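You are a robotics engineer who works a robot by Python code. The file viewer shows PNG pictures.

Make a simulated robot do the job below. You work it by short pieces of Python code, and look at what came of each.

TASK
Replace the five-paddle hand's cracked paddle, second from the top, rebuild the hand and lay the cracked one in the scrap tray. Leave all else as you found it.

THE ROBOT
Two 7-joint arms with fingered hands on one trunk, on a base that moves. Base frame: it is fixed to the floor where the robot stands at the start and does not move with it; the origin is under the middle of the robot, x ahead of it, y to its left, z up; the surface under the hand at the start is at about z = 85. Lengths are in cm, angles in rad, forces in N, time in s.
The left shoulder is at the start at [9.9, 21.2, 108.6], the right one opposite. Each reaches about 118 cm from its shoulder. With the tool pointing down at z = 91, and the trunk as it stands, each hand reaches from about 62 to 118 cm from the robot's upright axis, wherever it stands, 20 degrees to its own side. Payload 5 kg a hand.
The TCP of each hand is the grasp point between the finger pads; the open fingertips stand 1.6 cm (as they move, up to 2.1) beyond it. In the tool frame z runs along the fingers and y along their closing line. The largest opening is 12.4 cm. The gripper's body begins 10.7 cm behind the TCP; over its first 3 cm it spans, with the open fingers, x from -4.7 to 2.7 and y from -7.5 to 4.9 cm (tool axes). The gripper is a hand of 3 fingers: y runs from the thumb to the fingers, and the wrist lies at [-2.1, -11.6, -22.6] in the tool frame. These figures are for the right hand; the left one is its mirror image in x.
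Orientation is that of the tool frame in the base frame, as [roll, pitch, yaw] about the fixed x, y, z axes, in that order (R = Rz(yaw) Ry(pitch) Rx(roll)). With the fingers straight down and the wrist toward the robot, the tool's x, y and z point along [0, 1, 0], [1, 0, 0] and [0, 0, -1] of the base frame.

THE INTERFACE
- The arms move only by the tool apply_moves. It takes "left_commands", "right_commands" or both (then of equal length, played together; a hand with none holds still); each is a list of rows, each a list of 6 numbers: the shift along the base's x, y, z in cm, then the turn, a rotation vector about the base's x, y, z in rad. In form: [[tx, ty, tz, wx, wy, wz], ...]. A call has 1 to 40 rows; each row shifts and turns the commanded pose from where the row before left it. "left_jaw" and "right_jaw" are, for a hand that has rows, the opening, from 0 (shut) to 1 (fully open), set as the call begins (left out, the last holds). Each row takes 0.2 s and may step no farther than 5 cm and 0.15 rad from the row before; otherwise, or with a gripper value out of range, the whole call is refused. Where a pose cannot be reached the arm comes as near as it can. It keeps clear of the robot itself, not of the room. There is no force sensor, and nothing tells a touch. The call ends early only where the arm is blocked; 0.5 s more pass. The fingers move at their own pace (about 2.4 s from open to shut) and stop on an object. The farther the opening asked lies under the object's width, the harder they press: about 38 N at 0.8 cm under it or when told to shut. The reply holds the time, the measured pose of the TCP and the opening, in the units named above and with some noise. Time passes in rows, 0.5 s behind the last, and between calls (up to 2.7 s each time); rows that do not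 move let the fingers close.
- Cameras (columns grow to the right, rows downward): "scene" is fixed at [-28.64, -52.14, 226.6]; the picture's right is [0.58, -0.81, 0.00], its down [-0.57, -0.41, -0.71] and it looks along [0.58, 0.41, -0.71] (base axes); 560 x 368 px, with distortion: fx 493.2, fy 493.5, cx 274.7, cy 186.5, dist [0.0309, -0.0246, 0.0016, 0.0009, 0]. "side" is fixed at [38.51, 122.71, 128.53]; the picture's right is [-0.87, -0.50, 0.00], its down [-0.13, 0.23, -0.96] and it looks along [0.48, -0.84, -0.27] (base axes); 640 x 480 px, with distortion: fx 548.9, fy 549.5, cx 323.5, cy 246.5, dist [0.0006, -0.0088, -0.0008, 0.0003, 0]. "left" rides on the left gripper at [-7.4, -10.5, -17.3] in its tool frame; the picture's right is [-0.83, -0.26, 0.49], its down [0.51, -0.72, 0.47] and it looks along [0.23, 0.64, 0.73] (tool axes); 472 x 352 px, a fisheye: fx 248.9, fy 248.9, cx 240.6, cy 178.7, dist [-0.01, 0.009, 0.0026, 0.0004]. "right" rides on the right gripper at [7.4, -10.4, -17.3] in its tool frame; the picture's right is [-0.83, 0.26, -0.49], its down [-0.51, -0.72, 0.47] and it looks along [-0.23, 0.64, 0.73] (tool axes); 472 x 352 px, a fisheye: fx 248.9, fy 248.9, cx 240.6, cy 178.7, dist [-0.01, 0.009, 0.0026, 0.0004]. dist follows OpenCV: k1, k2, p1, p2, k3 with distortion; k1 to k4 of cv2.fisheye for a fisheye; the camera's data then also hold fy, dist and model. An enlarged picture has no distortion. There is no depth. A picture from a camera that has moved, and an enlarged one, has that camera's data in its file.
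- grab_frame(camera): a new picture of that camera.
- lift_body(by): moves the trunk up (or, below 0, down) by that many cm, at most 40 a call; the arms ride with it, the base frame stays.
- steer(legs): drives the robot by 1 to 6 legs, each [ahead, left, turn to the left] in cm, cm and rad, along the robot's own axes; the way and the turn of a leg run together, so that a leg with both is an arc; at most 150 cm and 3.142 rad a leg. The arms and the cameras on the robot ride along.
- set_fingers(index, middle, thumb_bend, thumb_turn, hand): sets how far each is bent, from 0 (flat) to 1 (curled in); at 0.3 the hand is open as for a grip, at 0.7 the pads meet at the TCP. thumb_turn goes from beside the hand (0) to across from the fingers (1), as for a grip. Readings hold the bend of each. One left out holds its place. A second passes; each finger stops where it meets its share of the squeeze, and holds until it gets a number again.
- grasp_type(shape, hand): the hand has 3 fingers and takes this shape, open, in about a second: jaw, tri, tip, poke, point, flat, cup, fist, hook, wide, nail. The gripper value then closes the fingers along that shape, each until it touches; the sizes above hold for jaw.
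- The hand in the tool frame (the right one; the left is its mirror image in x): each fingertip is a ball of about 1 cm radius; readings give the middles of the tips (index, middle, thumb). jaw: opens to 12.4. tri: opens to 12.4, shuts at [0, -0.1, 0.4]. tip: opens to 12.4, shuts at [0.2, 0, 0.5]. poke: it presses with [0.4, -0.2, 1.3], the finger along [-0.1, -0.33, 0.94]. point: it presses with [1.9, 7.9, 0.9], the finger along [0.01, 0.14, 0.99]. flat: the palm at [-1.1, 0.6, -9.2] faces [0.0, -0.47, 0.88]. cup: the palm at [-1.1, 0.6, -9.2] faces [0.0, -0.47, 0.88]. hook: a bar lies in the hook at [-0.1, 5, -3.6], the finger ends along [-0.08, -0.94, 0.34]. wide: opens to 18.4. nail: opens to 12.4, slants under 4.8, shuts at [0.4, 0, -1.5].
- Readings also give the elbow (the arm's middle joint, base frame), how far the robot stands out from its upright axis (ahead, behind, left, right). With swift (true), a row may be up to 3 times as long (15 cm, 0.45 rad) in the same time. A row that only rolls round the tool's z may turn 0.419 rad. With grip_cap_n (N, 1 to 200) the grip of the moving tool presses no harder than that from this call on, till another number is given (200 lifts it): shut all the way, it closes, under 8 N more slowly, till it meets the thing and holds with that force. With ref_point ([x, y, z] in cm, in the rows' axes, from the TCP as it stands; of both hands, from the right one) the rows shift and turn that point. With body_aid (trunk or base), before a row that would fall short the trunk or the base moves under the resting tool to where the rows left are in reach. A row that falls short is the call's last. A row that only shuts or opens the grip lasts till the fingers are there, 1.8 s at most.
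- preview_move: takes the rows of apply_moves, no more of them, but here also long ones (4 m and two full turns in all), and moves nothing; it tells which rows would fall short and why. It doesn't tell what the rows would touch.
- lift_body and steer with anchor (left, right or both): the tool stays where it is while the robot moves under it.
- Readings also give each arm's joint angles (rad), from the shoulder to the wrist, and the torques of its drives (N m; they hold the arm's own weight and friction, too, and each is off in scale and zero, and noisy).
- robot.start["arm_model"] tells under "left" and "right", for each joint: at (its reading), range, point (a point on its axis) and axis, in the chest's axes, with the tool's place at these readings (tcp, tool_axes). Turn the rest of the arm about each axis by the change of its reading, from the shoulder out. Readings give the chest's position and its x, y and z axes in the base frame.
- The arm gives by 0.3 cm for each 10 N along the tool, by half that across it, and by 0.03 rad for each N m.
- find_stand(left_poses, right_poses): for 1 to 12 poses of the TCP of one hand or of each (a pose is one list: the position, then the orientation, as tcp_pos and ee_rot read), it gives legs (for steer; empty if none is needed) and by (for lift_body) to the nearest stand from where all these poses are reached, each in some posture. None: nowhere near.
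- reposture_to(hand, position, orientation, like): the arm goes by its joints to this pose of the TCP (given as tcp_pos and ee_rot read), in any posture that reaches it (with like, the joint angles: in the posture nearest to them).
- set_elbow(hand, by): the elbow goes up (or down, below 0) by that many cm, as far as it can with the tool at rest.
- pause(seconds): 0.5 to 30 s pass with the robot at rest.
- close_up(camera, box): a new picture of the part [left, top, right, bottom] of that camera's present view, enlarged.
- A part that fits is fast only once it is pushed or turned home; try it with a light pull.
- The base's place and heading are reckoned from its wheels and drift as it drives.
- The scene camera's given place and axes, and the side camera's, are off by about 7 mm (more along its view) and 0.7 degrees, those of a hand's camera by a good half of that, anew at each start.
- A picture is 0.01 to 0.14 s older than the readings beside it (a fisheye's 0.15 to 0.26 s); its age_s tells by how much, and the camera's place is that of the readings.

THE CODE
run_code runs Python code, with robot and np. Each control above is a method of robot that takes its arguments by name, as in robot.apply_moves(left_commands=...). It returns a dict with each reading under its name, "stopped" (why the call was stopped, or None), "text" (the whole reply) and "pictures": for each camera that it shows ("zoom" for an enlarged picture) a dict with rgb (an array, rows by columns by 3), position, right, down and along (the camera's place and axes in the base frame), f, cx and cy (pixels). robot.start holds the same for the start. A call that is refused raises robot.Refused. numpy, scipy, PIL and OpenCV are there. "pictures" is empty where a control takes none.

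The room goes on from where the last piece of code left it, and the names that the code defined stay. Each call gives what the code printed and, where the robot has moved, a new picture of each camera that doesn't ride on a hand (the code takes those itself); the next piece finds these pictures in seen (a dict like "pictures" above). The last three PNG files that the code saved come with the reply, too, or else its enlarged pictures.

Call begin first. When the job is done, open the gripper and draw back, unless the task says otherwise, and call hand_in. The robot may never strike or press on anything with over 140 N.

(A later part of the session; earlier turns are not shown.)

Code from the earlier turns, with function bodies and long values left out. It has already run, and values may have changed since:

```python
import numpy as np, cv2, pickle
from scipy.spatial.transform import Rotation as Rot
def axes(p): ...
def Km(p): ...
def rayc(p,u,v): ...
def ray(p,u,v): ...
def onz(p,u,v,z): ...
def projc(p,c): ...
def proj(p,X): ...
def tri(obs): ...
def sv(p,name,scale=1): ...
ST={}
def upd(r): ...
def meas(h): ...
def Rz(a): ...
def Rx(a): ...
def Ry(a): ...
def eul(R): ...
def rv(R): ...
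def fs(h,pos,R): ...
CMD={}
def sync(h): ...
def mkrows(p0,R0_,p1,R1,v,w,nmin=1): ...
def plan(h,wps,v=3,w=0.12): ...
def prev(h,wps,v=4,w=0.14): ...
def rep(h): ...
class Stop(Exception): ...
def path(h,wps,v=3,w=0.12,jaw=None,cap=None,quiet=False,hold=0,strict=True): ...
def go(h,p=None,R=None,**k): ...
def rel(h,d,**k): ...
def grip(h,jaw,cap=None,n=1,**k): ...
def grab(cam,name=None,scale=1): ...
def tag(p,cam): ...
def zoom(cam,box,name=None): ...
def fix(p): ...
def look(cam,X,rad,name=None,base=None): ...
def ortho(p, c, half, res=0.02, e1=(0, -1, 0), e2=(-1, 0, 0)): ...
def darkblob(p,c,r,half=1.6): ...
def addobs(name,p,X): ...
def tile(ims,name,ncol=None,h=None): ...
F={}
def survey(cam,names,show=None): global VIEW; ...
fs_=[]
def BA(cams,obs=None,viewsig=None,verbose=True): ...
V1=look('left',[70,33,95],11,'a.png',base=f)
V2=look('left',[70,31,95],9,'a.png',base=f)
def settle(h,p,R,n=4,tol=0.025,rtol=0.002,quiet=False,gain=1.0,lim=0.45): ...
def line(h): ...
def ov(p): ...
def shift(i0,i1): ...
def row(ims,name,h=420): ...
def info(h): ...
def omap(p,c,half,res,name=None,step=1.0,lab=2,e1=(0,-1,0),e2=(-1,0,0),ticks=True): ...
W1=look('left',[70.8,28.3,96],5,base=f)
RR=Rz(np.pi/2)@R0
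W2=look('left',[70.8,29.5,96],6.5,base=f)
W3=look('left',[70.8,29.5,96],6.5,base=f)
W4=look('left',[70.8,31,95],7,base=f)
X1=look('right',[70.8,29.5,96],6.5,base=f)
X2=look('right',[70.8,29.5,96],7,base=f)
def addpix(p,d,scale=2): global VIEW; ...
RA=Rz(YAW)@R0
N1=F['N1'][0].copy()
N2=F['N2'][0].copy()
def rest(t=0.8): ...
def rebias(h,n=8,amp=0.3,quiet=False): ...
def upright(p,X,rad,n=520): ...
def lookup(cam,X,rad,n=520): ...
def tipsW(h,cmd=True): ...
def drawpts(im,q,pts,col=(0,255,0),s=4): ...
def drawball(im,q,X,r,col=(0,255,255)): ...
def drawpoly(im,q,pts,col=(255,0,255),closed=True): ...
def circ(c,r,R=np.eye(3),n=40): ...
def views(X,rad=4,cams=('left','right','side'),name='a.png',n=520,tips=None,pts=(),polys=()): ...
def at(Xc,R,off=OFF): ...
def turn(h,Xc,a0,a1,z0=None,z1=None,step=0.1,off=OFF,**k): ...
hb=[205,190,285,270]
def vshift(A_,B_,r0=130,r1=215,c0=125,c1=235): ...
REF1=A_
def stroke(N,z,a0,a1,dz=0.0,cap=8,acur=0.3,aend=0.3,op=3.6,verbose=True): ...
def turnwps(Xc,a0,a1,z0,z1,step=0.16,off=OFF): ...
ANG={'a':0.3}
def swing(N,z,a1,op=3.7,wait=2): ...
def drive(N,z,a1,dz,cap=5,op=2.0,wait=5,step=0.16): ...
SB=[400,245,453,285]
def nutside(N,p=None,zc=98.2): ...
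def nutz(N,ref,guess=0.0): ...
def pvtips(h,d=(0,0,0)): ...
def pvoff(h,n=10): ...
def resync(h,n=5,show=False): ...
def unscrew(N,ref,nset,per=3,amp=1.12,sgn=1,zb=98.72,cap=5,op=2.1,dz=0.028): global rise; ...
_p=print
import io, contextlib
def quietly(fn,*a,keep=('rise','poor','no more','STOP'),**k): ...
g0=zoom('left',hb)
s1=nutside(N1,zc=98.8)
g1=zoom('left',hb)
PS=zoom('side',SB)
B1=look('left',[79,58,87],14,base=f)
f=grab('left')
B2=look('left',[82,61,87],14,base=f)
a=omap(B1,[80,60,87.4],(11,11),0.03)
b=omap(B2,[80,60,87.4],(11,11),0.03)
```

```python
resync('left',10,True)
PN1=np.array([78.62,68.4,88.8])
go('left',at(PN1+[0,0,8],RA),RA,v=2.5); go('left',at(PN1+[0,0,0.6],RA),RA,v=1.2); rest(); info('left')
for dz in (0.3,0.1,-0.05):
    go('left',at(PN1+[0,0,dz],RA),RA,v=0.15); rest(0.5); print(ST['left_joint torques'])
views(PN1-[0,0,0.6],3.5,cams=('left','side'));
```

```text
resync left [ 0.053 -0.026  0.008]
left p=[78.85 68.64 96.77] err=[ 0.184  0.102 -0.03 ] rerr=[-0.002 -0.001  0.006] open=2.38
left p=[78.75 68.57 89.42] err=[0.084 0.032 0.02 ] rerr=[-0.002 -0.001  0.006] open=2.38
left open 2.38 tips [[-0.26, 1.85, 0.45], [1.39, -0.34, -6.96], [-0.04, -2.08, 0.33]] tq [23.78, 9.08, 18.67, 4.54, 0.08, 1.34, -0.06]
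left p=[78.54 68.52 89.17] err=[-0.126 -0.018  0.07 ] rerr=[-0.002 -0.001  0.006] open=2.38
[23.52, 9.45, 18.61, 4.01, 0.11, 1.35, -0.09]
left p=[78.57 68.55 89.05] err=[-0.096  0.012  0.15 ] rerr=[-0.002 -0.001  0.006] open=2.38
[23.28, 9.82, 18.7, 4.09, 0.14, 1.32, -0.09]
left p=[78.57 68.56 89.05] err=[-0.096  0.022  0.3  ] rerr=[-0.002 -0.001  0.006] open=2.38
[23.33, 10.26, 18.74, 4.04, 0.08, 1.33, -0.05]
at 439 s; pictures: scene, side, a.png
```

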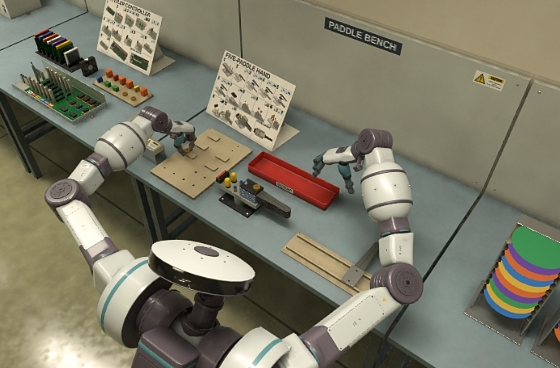

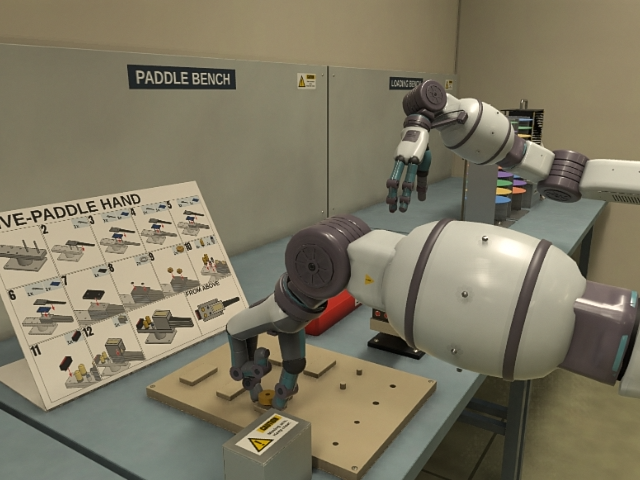

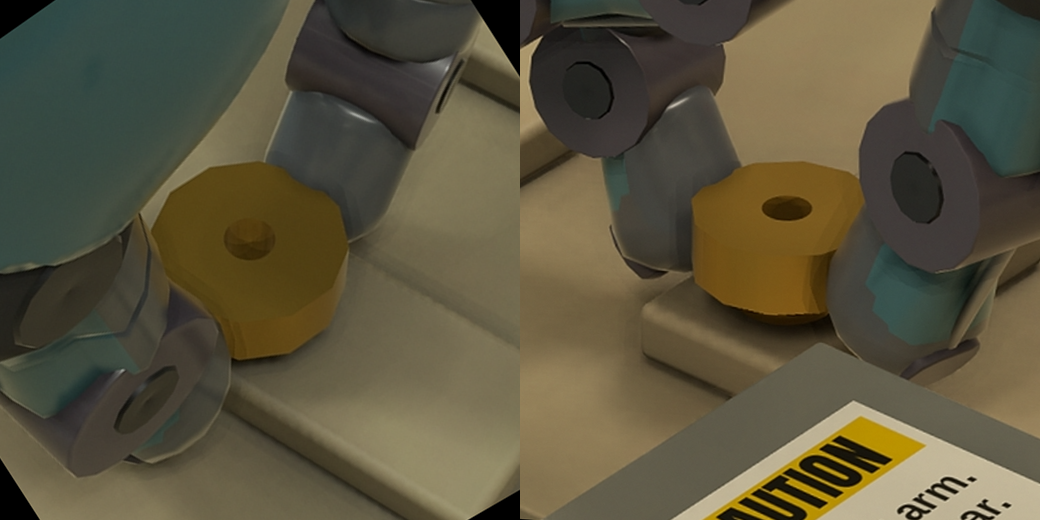

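```python
def tq(h,n=3):
    A=[]
    for i in range(n): rest(0.5); A.append(ST[h+'_joint torques'])
    return np.mean(A,0)
def jac(h):
    m=robot.start['arm_model'][h]; q=np.array(ST[h+'_joint angles'])-np.array(m['at'])
    Rm=np.eye(3); t=np.zeros(3); ax=[];pt=[]
    for i in range(7):
        a=Rm@np.array(m['axis'][i]); p=Rm@np.array(m['point'][i])+t; ax.append(a); pt.append(p)
        Q=Rot.from_rotvec(a*q[i]).as_matrix(); Rm=Q@Rm; t=Q@(t-p)+p
    tcp=Rm@np.array(m['tcp'])+t; Cx=np.array(ST['chest axes']).T
    return np.array([Cx@np.cross(a,tcp-p)/100 for a,p in zip(ax,pt)])
def force(h,t1,t0):
    J=jac(h); w=1/np.array([.6,.6,.5,.4,.08,.08,.04])
    return -np.linalg.lstsq(J*w[:,None],(t1-t0)*w,rcond=None)[0]
T0=tq('left')
for dz in (-0.15,-0.27):
    go('left',at(PN1+[0,0,dz],RA),RA,v=0.15); Fz=force('left',tq('left'),T0); print(dz,Fz)
    if Fz[2]>1.2: break
```

```text
left p=[78.6  68.59 88.71] err=[-0.066  0.052  0.06 ] rerr=[-0.002 -0.001  0.006] open=2.38
-0.15 [-0.272 -0.128  0.083]
left p=[78.57 68.52 88.75] err=[-0.096 -0.018  0.22 ] rerr=[-0.002 -0.003  0.006] open=2.36
-0.27 [0.008 0.153 2.874]
at 445 s; pictures: scene, side
```

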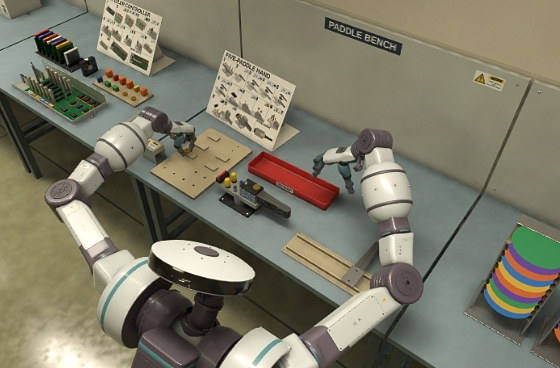

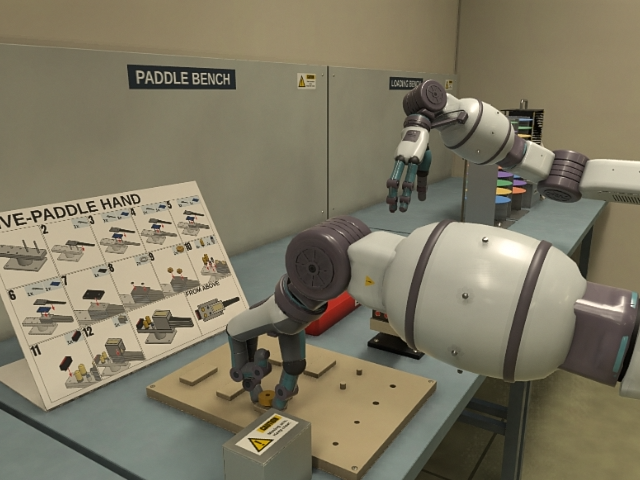

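```python
PN1[2]=88.62
go('left',at(PN1,RA),RA,v=0.15); grip('left',3.7/12.4,n=4); rest(0.5)
rel('left',[0,0,4],v=0.8); rest(0.5); a=lookup('left',PN1-[0,0,0.6],3.5,420)
rel('left',[0,0,12],v=3)
go('left',at([N2[0],N2[1],105],RA),RA,v=3); go('left',at([N2[0],N2[1],100.5],RA),RA,v=1.5); resync('left',10,True)
go('left',at([N2[0],N2[1],98.75],RA),RA,v=0.5); rest(); ANG['a']=0
qs=views([N2[0],N2[1],98.3],3.5,name=None,n=420); row([a]+qs,'a.png')
```

```text
left p=[78.56 68.52 88.76] err=[-0.106 -0.018  0.14 ] rerr=[-0.002 -0.003  0.006] open=2.37
left p=[78.65 68.51 88.48] err=[-0.016 -0.028 -0.14 ] rerr=[-0.002 -0.001  0.006] open=3.71
left p=[78.61 68.41 92.45] err=[-0.056 -0.128 -0.17 ] rerr=[-0.002 -0.001  0.006] open=3.71
left p=[ 78.52  68.35 104.86] err=[-0.146 -0.188  0.24 ] rerr=[-0.002 -0.005  0.005] open=3.72
left p=[ 70.74  25.57 104.93] err=[-0.064 -0.258 -0.07 ] rerr=[ 0.001 -0.001  0.006] open=3.72
left p=[ 70.84  25.76 100.51] err=[ 0.036 -0.068  0.01 ] rerr=[ 0.001 -0.001  0.006] open=3.72
resync left [-0.01  -0.035  0.105]
left p=[70.94 25.65 98.76] err=[ 0.136 -0.178  0.01 ] rerr=[ 0.001 -0.001  0.006] open=3.72
at 459 s; pictures: scene, side, a.png
```

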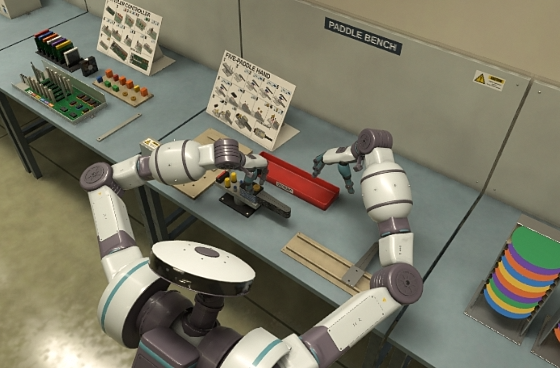

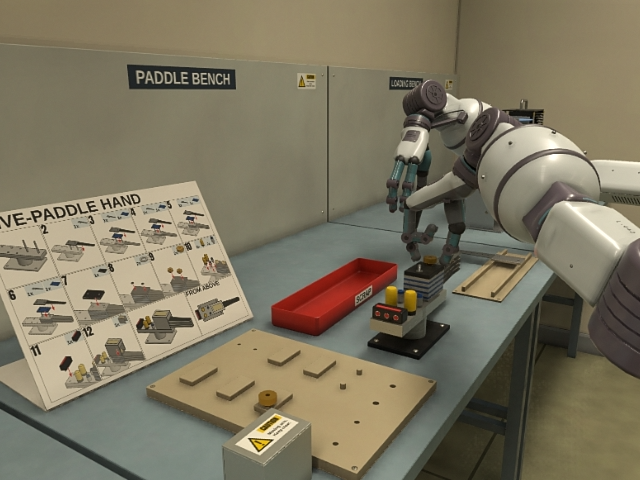

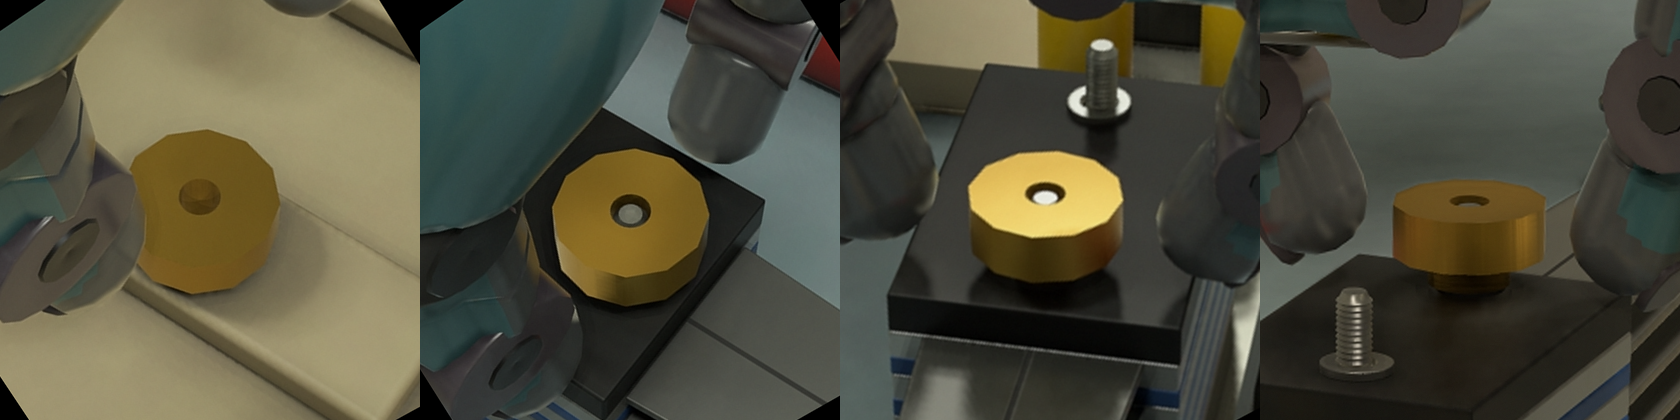

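```python
REF2=nutside(N2); 
grip('left',1.8/12.4,cap=10,n=5); rest(); T0=tq('left'); ims=[zoom('left',hb)]
for a1 in (0.06,0.12,0.2,0.5):
    path('left',turnwps(N2,ANG['a'],a1,98.75,98.75,step=0.06),quiet=True); ANG['a']=a1; print(a1,tq('left',2)-T0,ST['left_opening'])
    if a1 in (0.2,0.5): ims.append(zoom('left',hb))
row(ims,'b.png')
rise=0.005
quietly(unscrew,N2,REF2,4,zb=98.75); info('left')
```

```text
left p=[70.94 25.65 98.75] err=[ 0.136 -0.178  0.   ] rerr=[-0.001 -0.003  0.005] open=2.33
0.06 [ 1.142 -0.155  0.417 -0.312 -0.095 -0.017 -0.027] 2.27
0.12 [ 0.677  1.    -0.023 -0.087 -0.13  -0.367 -0.042] 2.27
0.2 [ 0.622 -0.13   0.157  0.628 -0.02  -0.097 -0.027] 2.54
0.5 [ 1.852 -0.445 -0.403  0.063 -0.125 -0.657 -0.047] 2.22
rise 0.018 0.93 short by 0.071 62
no more travel
left open 3.62 tips [[-0.05, 2.83, 0.56], [1.29, -0.39, -5.66], [-0.04, -2.82, 0.36]] tq [25.91, -6.57, 17.17, -1.31, -1.15, 0.49, -0.09]
at 501 s; pictures: scene, side, b.png, a.png
```

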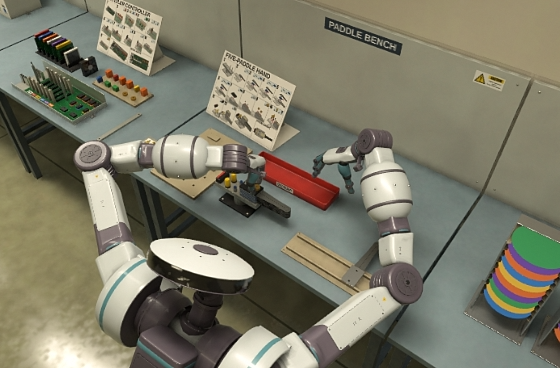

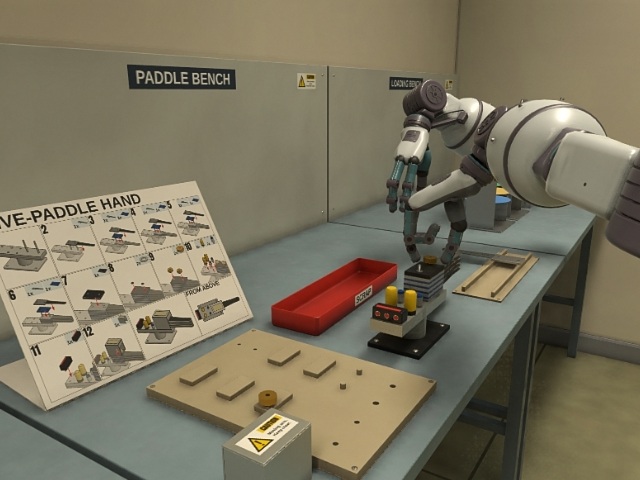

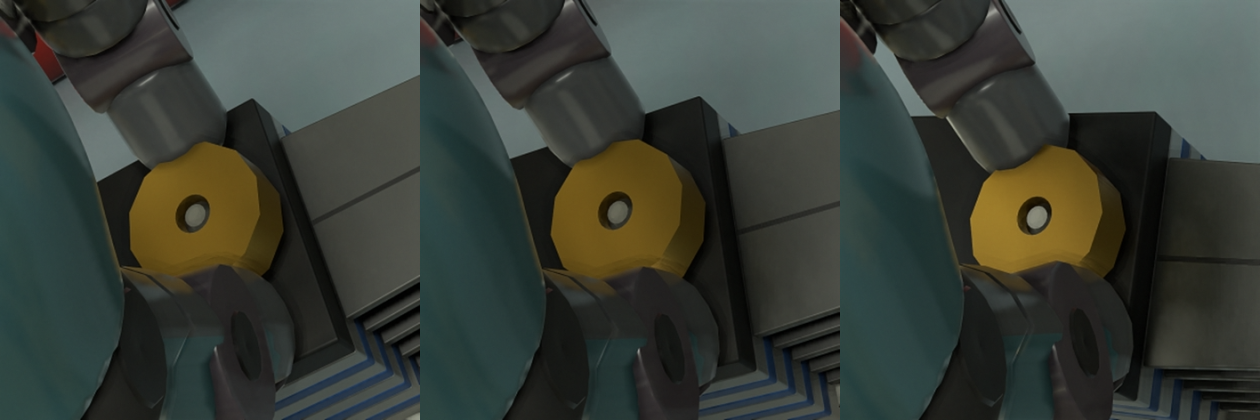

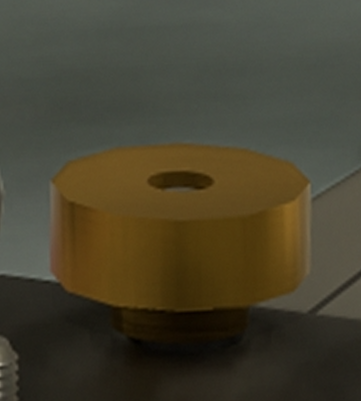

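```python
unscrew(N2,REF2,1,zb=98.72,cap=10,op=1.8)
```

```text
(2.45, 2.35) [0.028 0.036 0.042] [ 0.037 -0.005 -0.016] [29.54, -4.84, 15.8, -1.0, -0.54, -1.05, -0.23]
(2.17, 2.09) [-0.062 -0.078 -0.013] [ 0.004  0.05  -0.017] [29.6, -3.48, 15.22, -1.32, -0.8, -1.92, -0.3]
(2.04, 2.25) [ 0.019  0.007 -0.067] [-0.038 -0.01  -0.009] [30.58, -4.57, 16.02, -1.35, -0.79, -1.3, -0.15]
rise 0.117 0.83 short by -0.015 54
at 531 s; pictures: scene, side, a.png
```

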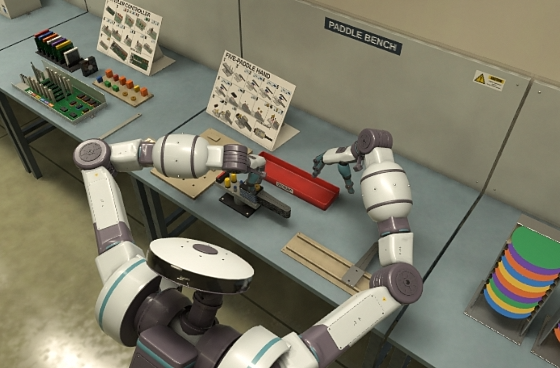

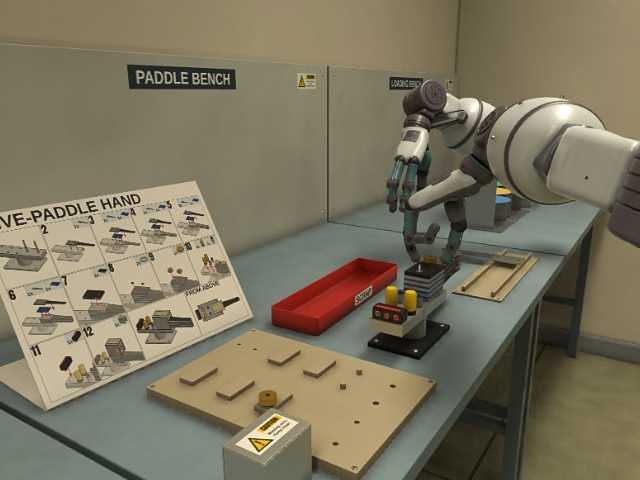

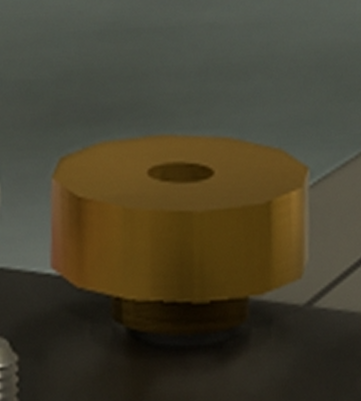

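```python
quietly(unscrew,N2,REF2,5,zb=98.68,cap=7,op=2.0,dz=0.03); info('left')
```

```text
rise 0.219 0.84 short by -0.012 71
rise 0.328 0.84 short by -0.019 110
rise 0.376 0.84 short by 0.042 141
rise 0.383 0.84 short by 0.083 170
no more travel
left open 3.58 tips [[-0.11, 2.75, 0.51], [1.2, -0.49, -5.68], [-0.01, -2.98, 0.32]] tq [25.13, -6.73, 17.39, -1.39, -1.29, 0.51, -0.03]
at 650 s; pictures: scene, side, a.png
```

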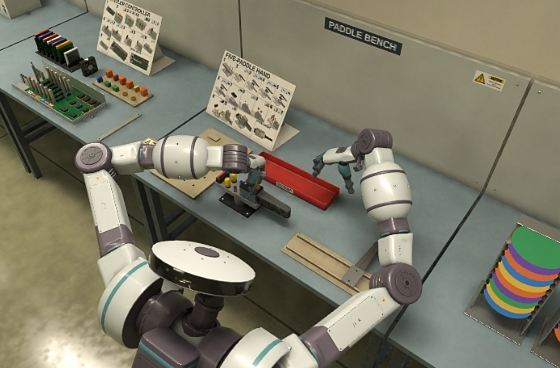

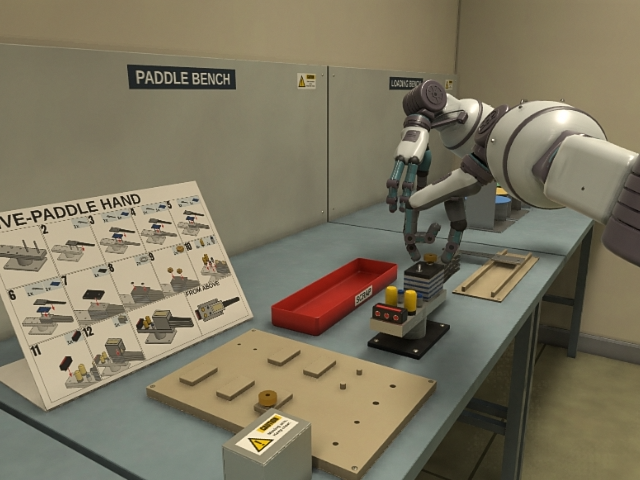

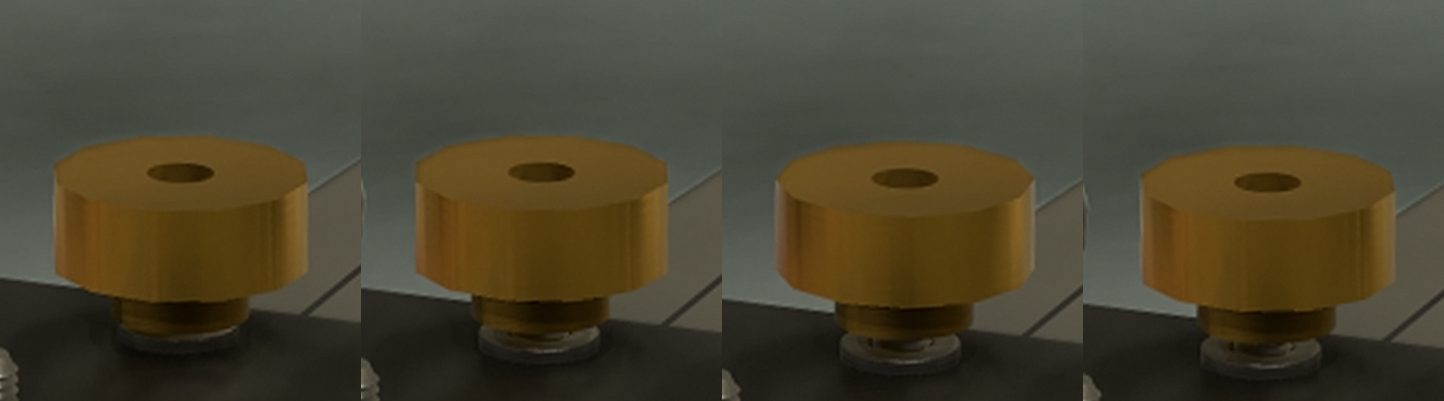

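```python
swing(N2,98.88,0.0,wait=0); resync('left',10,True); go('left',at([N2[0],N2[1],98.88],RA),RA)
grip('left',2.0/12.4,cap=5,n=6); rest(); info('left'); T0=tq('left',2)
rel('left',[0,0,0.4],v=0.1); Fz=force('left',tq('left',2),T0); print(Fz)
assert Fz[2]>-2.5
rel('left',[0,0,1.4],v=0.2); rest(0.5); info('left'); sv(zoom('side',SB),'b.png')
rel('left',[0,0,5],v=1.5)
PN2=np.array([78.48,65.1,88.62])
go('left',at([PN2[0],PN2[1],104],RA),RA,v=3); resync('left',10,True); go('left',at(PN2+[0,0,0.6],RA),RA,v=1.5); rest()
def lower(h,target,R,dzs,thr=1.2,v=0.15,n=2):
    T0=tq(h,n)
    for dz in dzs:
        go(h,np.array(target)+[0,0,dz],R,v=v,quiet=True); Fz=force(h,tq(h,n),T0); print('dz',dz,'F',Fz,'meas z',meas(h)[0][2])
        if Fz[2]>thr: return dz
    return None
print(lower('left',at(PN2,RA),RA,(0.3,0.15,0,-0.12,-0.24)))
views(PN2-[0,0,0.6],3.5,cams=('left','side'));
```

```text
resync left [ 0.013 -0.022 -0.032]
left p=[70.75 25.77 98.83] err=[-0.054 -0.058 -0.05 ] rerr=[-0.001 -0.005  0.01 ] open=3.58
left p=[70.75 25.76 98.82] err=[-0.054 -0.068 -0.06 ] rerr=[-0.001 -0.005  0.01 ] open=2.46
left open 2.46 tips [[-0.16, 2.04, 0.45], [1.12, -0.41, -6.93], [-0.04, -2.12, 0.3]] tq [25.32, -6.52, 17.4, -1.09, -1.0, 0.86, -0.05]
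left p=[70.7  25.83 99.21] err=[-0.104  0.002 -0.07 ] rerr=[-0.002 -0.005  0.01 ] open=2.18
[-0.475  0.366  0.094]
left p=[ 70.75  25.77 100.48] err=[-0.054 -0.058 -0.2  ] rerr=[-0.001 -0.005  0.01 ] open=2.13
left open 2.06 tips [[-0.16, 2.04, 0.45], [1.21, -0.32, -6.96], [0.13, -2.06, 0.41]] tq [25.29, -7.5, 17.44, -1.39, -1.0, 0.86, -0.09]
left p=[ 70.77  25.9  105.51] err=[-0.034  0.072 -0.17 ] rerr=[-0.002 -0.005  0.01 ] open=2.20
left p=[ 78.68  65.31 104.16] err=[0.154 0.072 0.16 ] rerr=[-0.002 -0.005  0.01 ] open=2.11
resync left [-0.066  0.05  -0.008]
left p=[78.52 65.34 89.19] err=[-0.006  0.102 -0.03 ] rerr=[-0.001 -0.005  0.01 ] open=2.10
dz 0.3 F [ 0.173 -0.151 -0.112] meas z 88.93
dz 0.15 F [ 0.311 -0.216 -0.29 ] meas z 88.73
dz 0 F [0.282 0.145 2.567] meas z 88.71
0
at 673 s; pictures: scene, side, b.png, a.png
```

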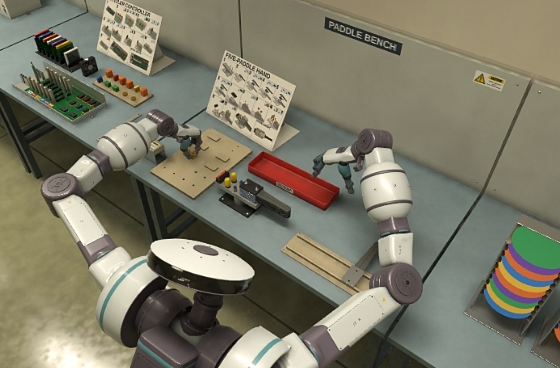

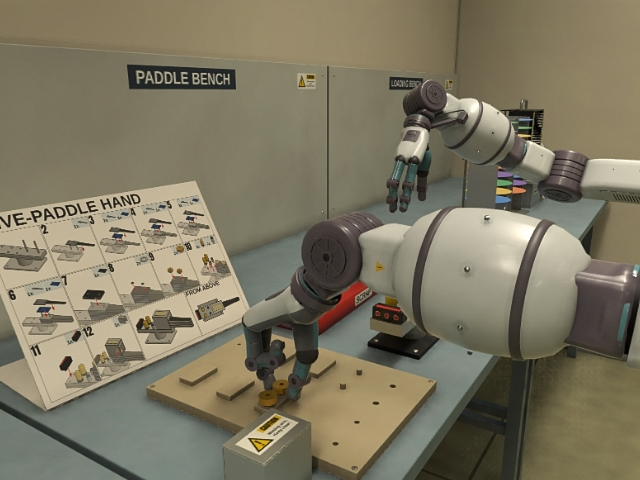

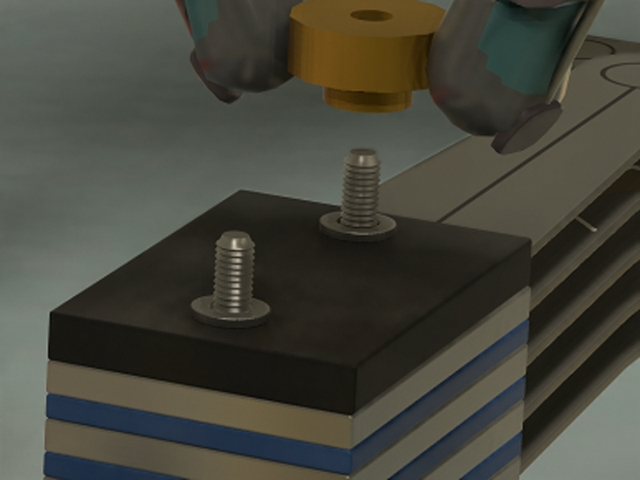

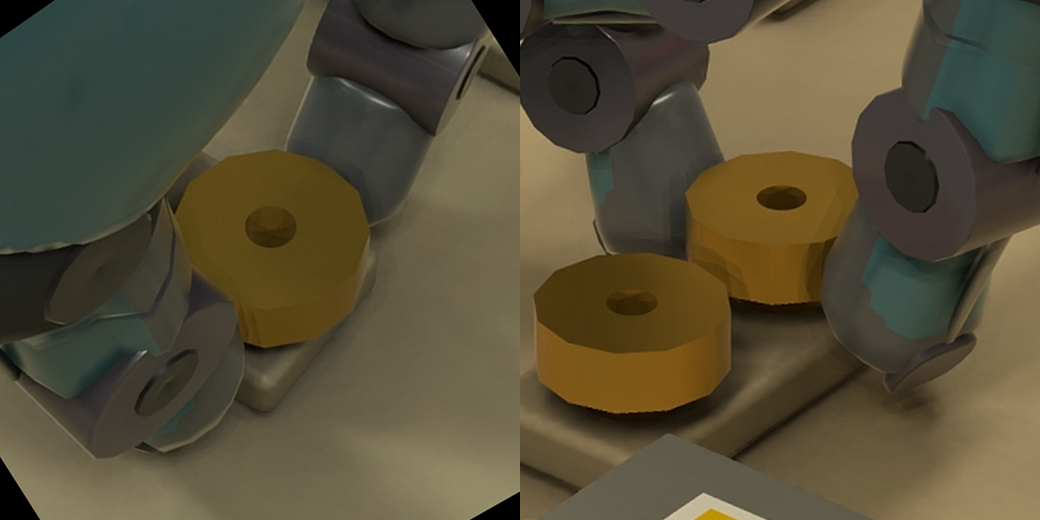

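```python
PN2[2]=88.68
go('left',at(PN2,RA),RA,v=0.15); grip('left',3.7/12.4,n=4); rest(0.5)
rel('left',[0,0,4],v=0.8); rel('left',[0,0,13],v=3)
go('left',[72,50,106],RA,v=3); upd(robot.grasp_type(shape='jaw',hand='left'))
PC=(F['P1'][0]+F['P2'][0])/2; print(PC)
go('left',[PC[0],PC[1],104],RA,jaw=6.4/12.4); resync('left',10,True)
def roterr(h,n=6):
    p0,R_=CMD[h]; A=[];E=[]
    cam=robot.start['pictures'] if False else None
    for d in [[1,1,0],[-1,1,.5],[-1,-1,1],[1,-1,.5],[0,1,1],[0,0,0]][-n:]:
        go(h,p0+0.4*np.array(d),R_,quiet=True,hold=1); rest(0.5); f=grab(h); A.append(rv(f['ax0'].T@CAMT[h]@R_.T)); E.append(f['pos0']-R_@CAMP[h]-CMD[h][0])
    return np.mean(A,0),np.mean(E,0),np.std(A,0)
# nominal mount of each hand camera in the tool frame, from earlier pictures
CAMT={};CAMP={}
for h,L_ in (('left',fs_+[W1,W2,W3,W4,V1,V2,B1,B2]),('right',[X1,X2])):
    CAMT[h]=Rot.from_matrix([p['ax0']@p['R'] for p in L_]).mean().as_matrix(); CAMP[h]=np.mean([p['R'].T@(p['pos0']-p['tcp']) for p in L_],0); print(CAMT[h],CAMP[h])
print(roterr('left'))
```

```text
left p=[78.58 65.23 88.82] err=[ 0.054 -0.008  0.14 ] rerr=[-0.001 -0.006  0.01 ] open=2.10
left p=[78.63 65.19 88.56] err=[ 0.104 -0.048 -0.12 ] rerr=[-0.001 -0.005  0.01 ] open=3.67
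left p=[78.62 65.12 92.82] err=[ 0.094 -0.118  0.14 ] rerr=[-0.001 -0.006  0.01 ] open=3.67
left p=[ 78.74  65.01 105.56] err=[ 0.214 -0.228 -0.12 ] rerr=[-0.002 -0.006  0.01 ] open=3.67
left p=[ 72.14  49.78 105.95] err=[ 0.14 -0.22 -0.05] rerr=[-0.001 -0.005  0.01 ] open=3.67
[70.854 28.24  98.401]
left p=[ 71.03  28.19 103.73] err=[ 0.176 -0.05  -0.27 ] rerr=[-0.001 -0.005  0.01 ] open=6.44
resync left [ 0.022 -0.053 -0.032]
[[-0.83  -0.262  0.492]
 [ 0.507 -0.721  0.472]
 [ 0.232  0.641  0.732]] [ -7.369 -10.424 -17.263]
[[-0.83   0.262 -0.492]
 [-0.507 -0.723  0.47 ]
 [-0.232  0.64   0.733]] [  7.349 -10.472 -17.353]
(array([-0.001, -0.004,  0.009]), array([-0.001, -0.064, -0.06 ]), array([0.001, 0.001, 0.001]))
at 694 s; pictures: scene, side
```

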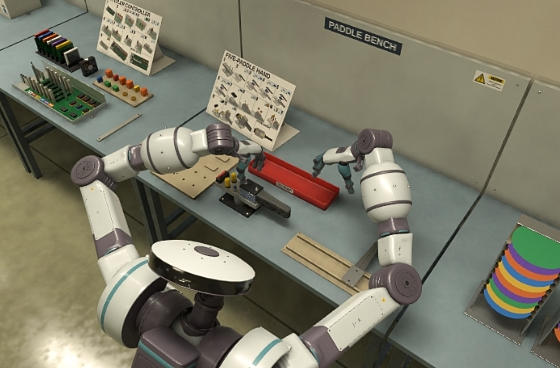

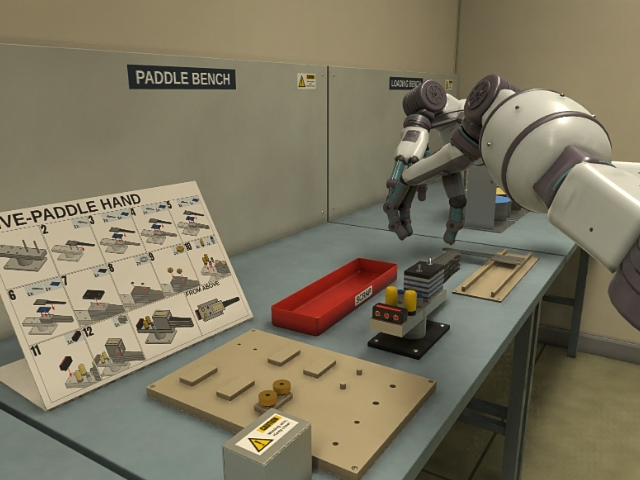

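```python
def fixrot(h,a): p,R_=CMD[h]; CMD[h]=(p,Rot.from_rotvec(a).as_matrix()@R_)
fixrot('left',[-0.001,-0.004,0.009])
go('left',None,Rz(-0.05)@Ry(0.03)@RA,quiet=True); go('left',[PC[0],PC[1],102],RA)
go('right',[82,9,98],RR)
go('left',[PC[0],PC[1],97.2],RA,v=0.8); rest(); info('left')
LM=[F[k][0] for k in ('P1','P2','cA','cB','cC','cD','b1','b2','dC')]
views([PC[0],PC[1],97],5.5,tips='left',pts=LM,n=600);
```

```text
left p=[ 70.88  28.27 101.98] err=[ 0.026  0.03  -0.02 ] rerr=[-0.002 -0.002 -0.001] open=6.44
right p=[82.18  8.91 98.1 ] err=[ 0.18 -0.09  0.1 ] rerr=[-0.002  0.    -0.004] open=12.37
left p=[70.78 28.14 97.1 ] err=[-0.074 -0.1   -0.1  ] rerr=[-0.002  0.    -0.001] open=6.44
left open 6.44 tips [[-0.8, 4.18, 0.43], [1.53, 4.2, 0.5], [0.04, -4.18, 0.35]] tq [24.87, -0.67, 17.47, 0.45, -0.95, 0.95, -0.06]
at 699 s; pictures: scene, side, a.png
```

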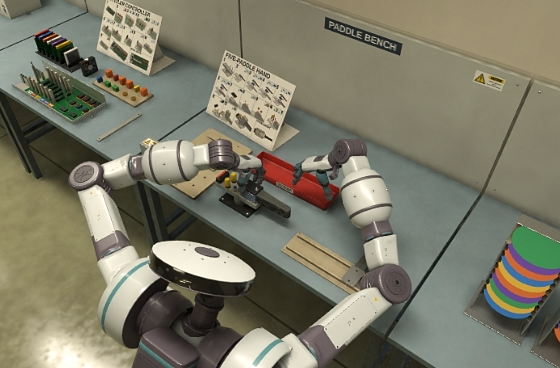

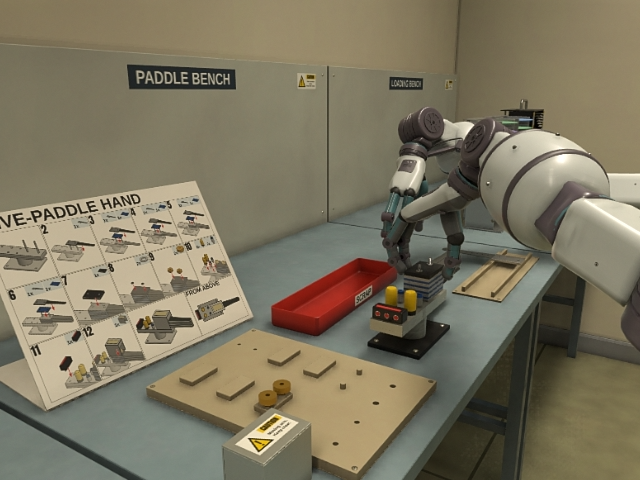

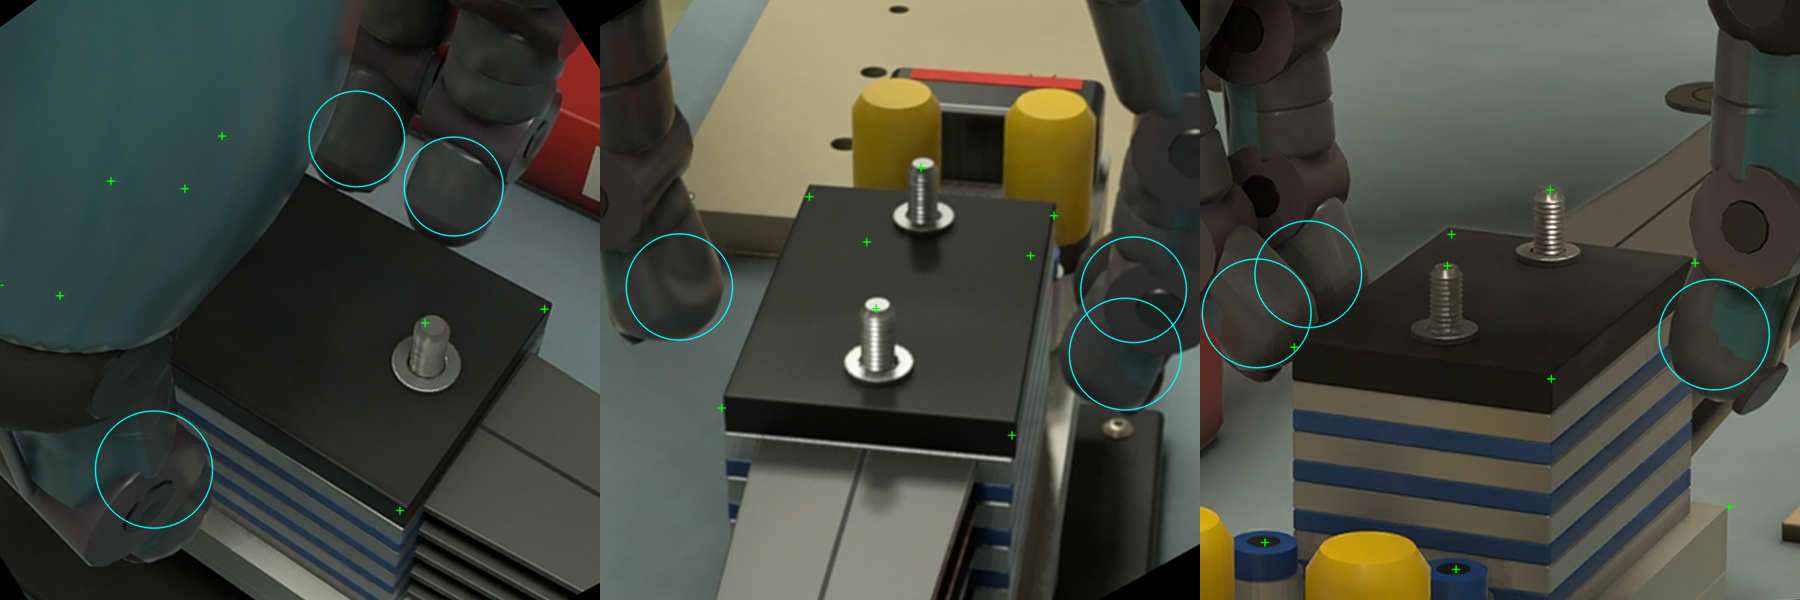

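```python
go('left',[PC[0],PC[1],97.3],RA,v=0.3)
grip('left',4.2/12.4,cap=6,n=8); rest(); info('left'); T0=tq('left',2)
q0=views([PC[0],PC[1],97],5,name=None)
rel('left',[0,0,0.6],v=0.1); print(force('left',tq('left',2),T0)); info('left')
q1=views([PC[0],PC[1],97],5,name=None)
tile(q0+q1,'a.png',ncol=3)
```

```text
left p=[70.79 28.21 97.4 ] err=[-0.064 -0.03   0.1  ] rerr=[-0.002  0.    -0.001] open=6.44
left p=[70.92 28.2  97.24] err=[ 0.066 -0.04  -0.06 ] rerr=[-0.002  0.    -0.001] open=4.71
left open 4.71 tips [[-0.86, 3.24, 0.51], [1.53, 3.38, 0.49], [-0.01, -3.35, 0.38]] tq [24.55, -0.13, 17.02, 1.54, -0.44, 0.57, -0.15]
left p=[70.9  28.28 97.95] err=[0.046 0.04  0.05 ] rerr=[-0.002  0.    -0.001] open=4.63
[-0.971 -1.903 -1.431]
left open 4.63 tips [[-0.86, 3.24, 0.51], [1.56, 3.34, 0.45], [0.03, -3.38, 0.28]] tq [25.4, 0.91, 18.05, 0.2, -0.97, 0.37, -0.18]
at 707 s; pictures: scene, side, a.png
```

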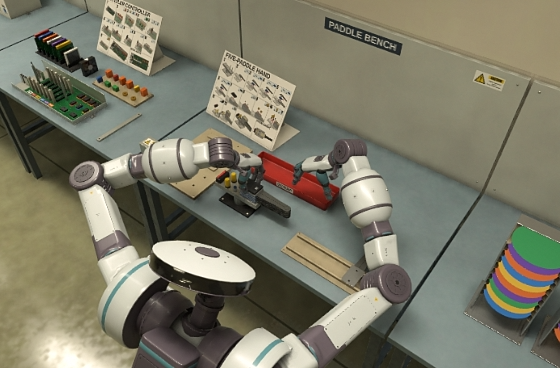

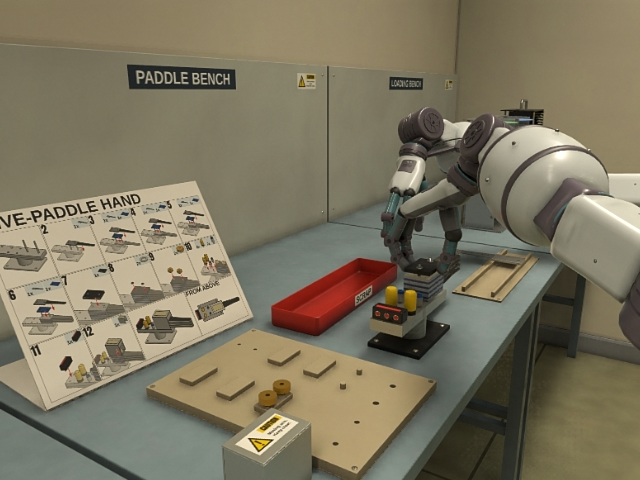

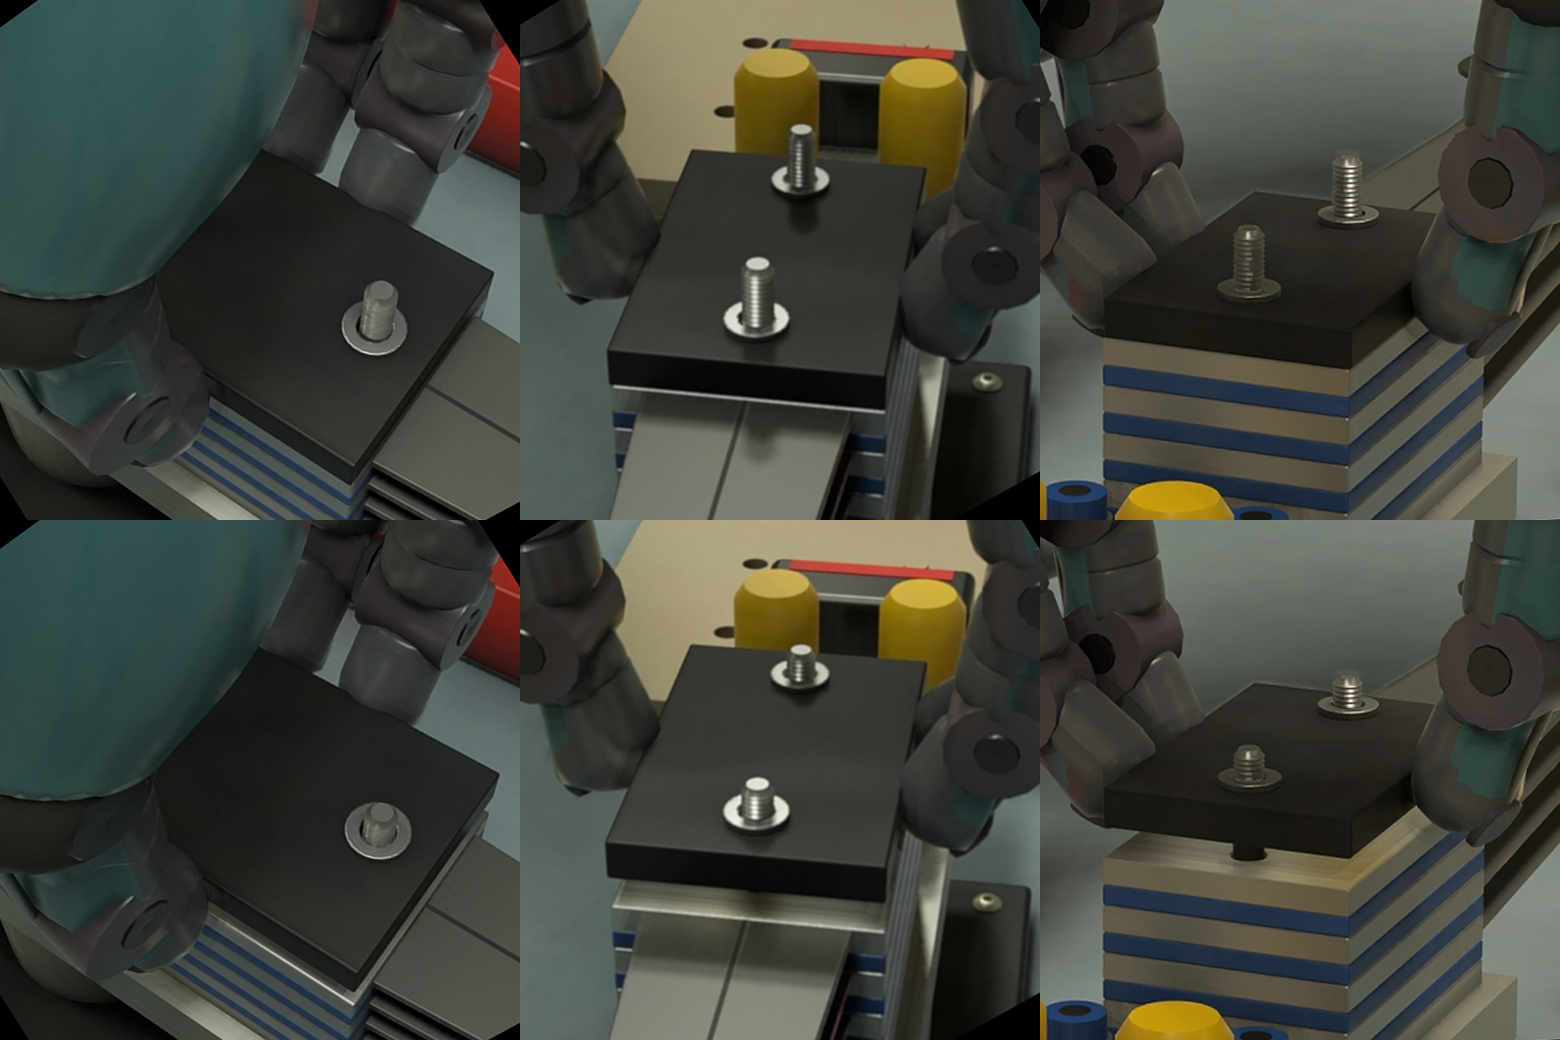

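```python
rel('left',[0,0,2.0],v=0.1); rest(); info('left')
q1=views([PC[0],PC[1],98.5],5,name='a.png',n=600); CLQ=q1
```

```text
left p=[ 71.    28.19 100.05] err=[ 0.146 -0.05   0.15 ] rerr=[-0.002 -0.002 -0.001] open=4.63
left open 4.63 tips [[-0.72, 3.16, 0.52], [1.56, 3.34, 0.45], [0.03, -3.38, 0.28]] tq [25.14, -1.87, 17.6, 0.12, -1.04, 1.05, -0.06]
at 713 s; pictures: scene, side, a.png
```

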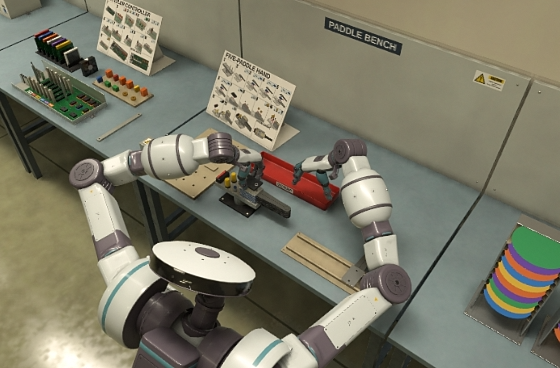

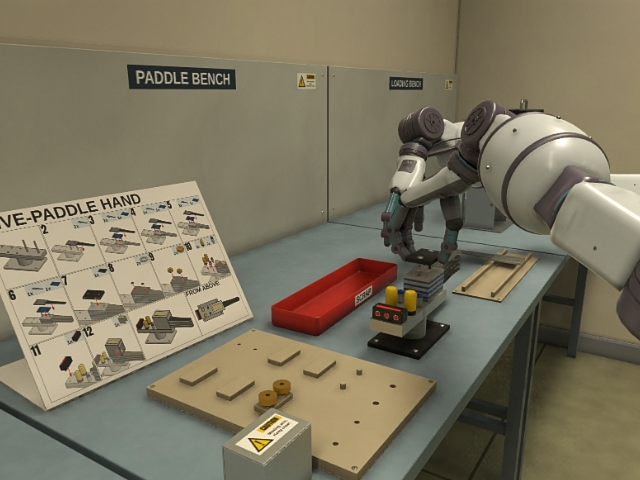

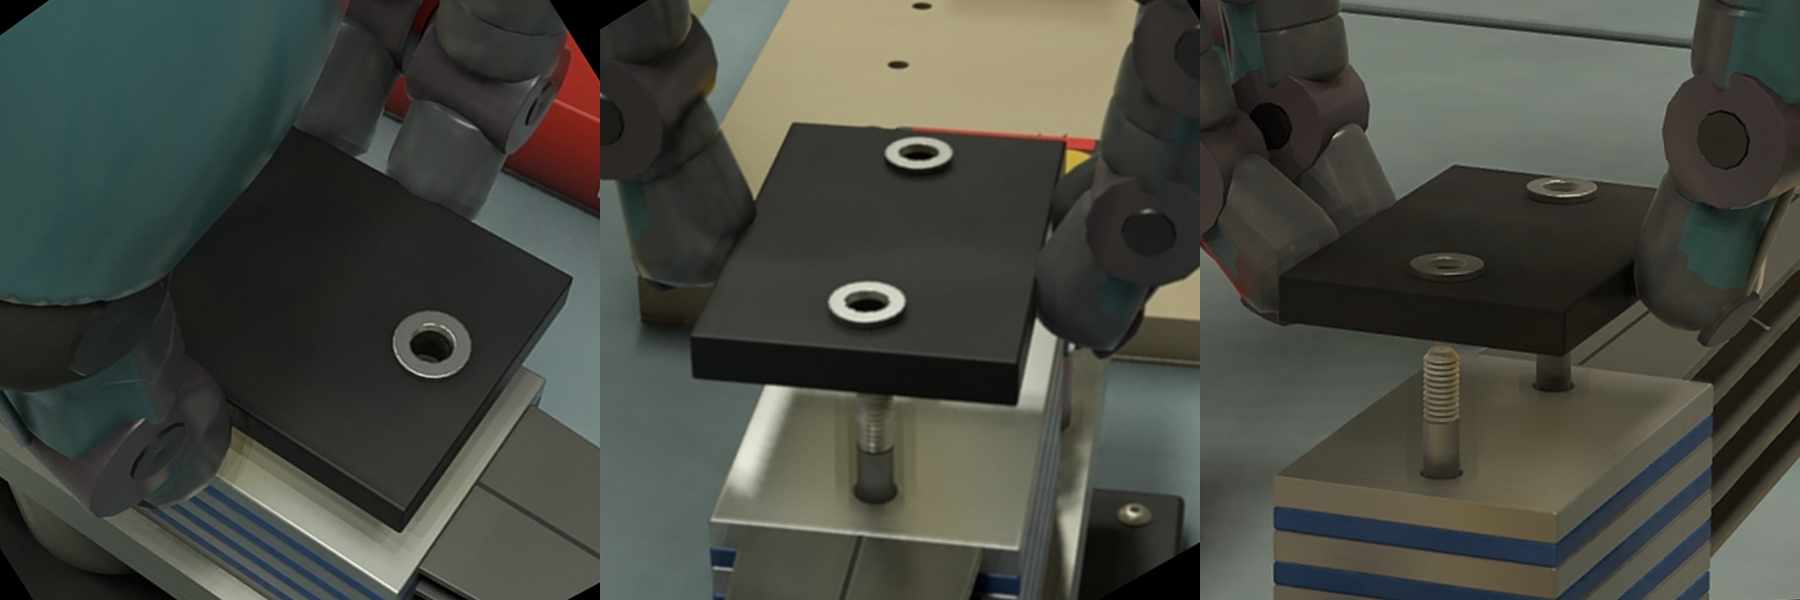

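```python
def smooth(h,pts,vmax=1.5,R=None,wmax=0.06,**k):
    wps=[]; p0,Rs=CMD[h]
    for j,p1 in enumerate(pts):
        p1=np.array(p1,float); R1=R if (R is not None and not isinstance(R,list)) else (R[j] if R else Rs); a=rv(R1@Rs.T)
        n=max(3,int(np.ceil(max(np.linalg.norm(p1-p0)/vmax,np.linalg.norm(a)/wmax)*1.57)))
        for i in range(1,n+1):
            s=0.5-0.5*np.cos(np.pi*i/n); wps.append((p0+(p1-p0)*s,Rot.from_rotvec(a*s).as_matrix()@Rs))
        p0,Rs=p1,R1
    # rows of one leg stay in one call where possible
    return path(h,wps,v=5,w=0.14,**k)
PB=np.array([78.05,54.85,88.37])
smooth('left',[[PC[0],PC[1],103]]); smooth('left',[[PB[0],PB[1],103]]); resync('left',10,True); smooth('left',[PB+[0,0,0.8]]); rest(); info('left')
print(lower('left',PB,RA,(0.45,0.3,0.15,0,-0.12,-0.24)))
views(PB-[0,0,0.6],5.5,cams=('left','side','scene'));
```

```text
left p=[ 70.84  28.27 103.1 ] err=[-0.014  0.03   0.1  ] rerr=[-0.003 -0.    -0.001] open=4.63
left p=[ 78.08  54.86 103.08] err=[0.03 0.01 0.08] rerr=[ 0.002  0.005 -0.003] open=4.63
resync left [-0.009 -0.058 -0.022]
left p=[77.98 55.   89.14] err=[-0.07  0.15 -0.03] rerr=[0.002 0.007 0.   ] open=4.60
left open 4.6 tips [[-0.72, 3.16, 0.52], [1.56, 3.34, 0.45], [0.0, -3.47, 0.35]] tq [24.2, 3.99, 19.76, 3.29, -0.32, 1.34, -0.06]
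dz 0.45 F [-0.265 -0.084  0.171] meas z 88.77
dz 0.3 F [ 0.188 -0.178 -0.07 ] meas z 88.77
dz 0.15 F [ 0.153 -0.114  0.01 ] meas z 88.52
dz 0 F [ 0.203 -0.086  0.984] meas z 88.5
dz -0.12 F [ 0.463 -0.018  2.868] meas z 88.51
-0.12
at 733 s; pictures: scene, side, a.png
```

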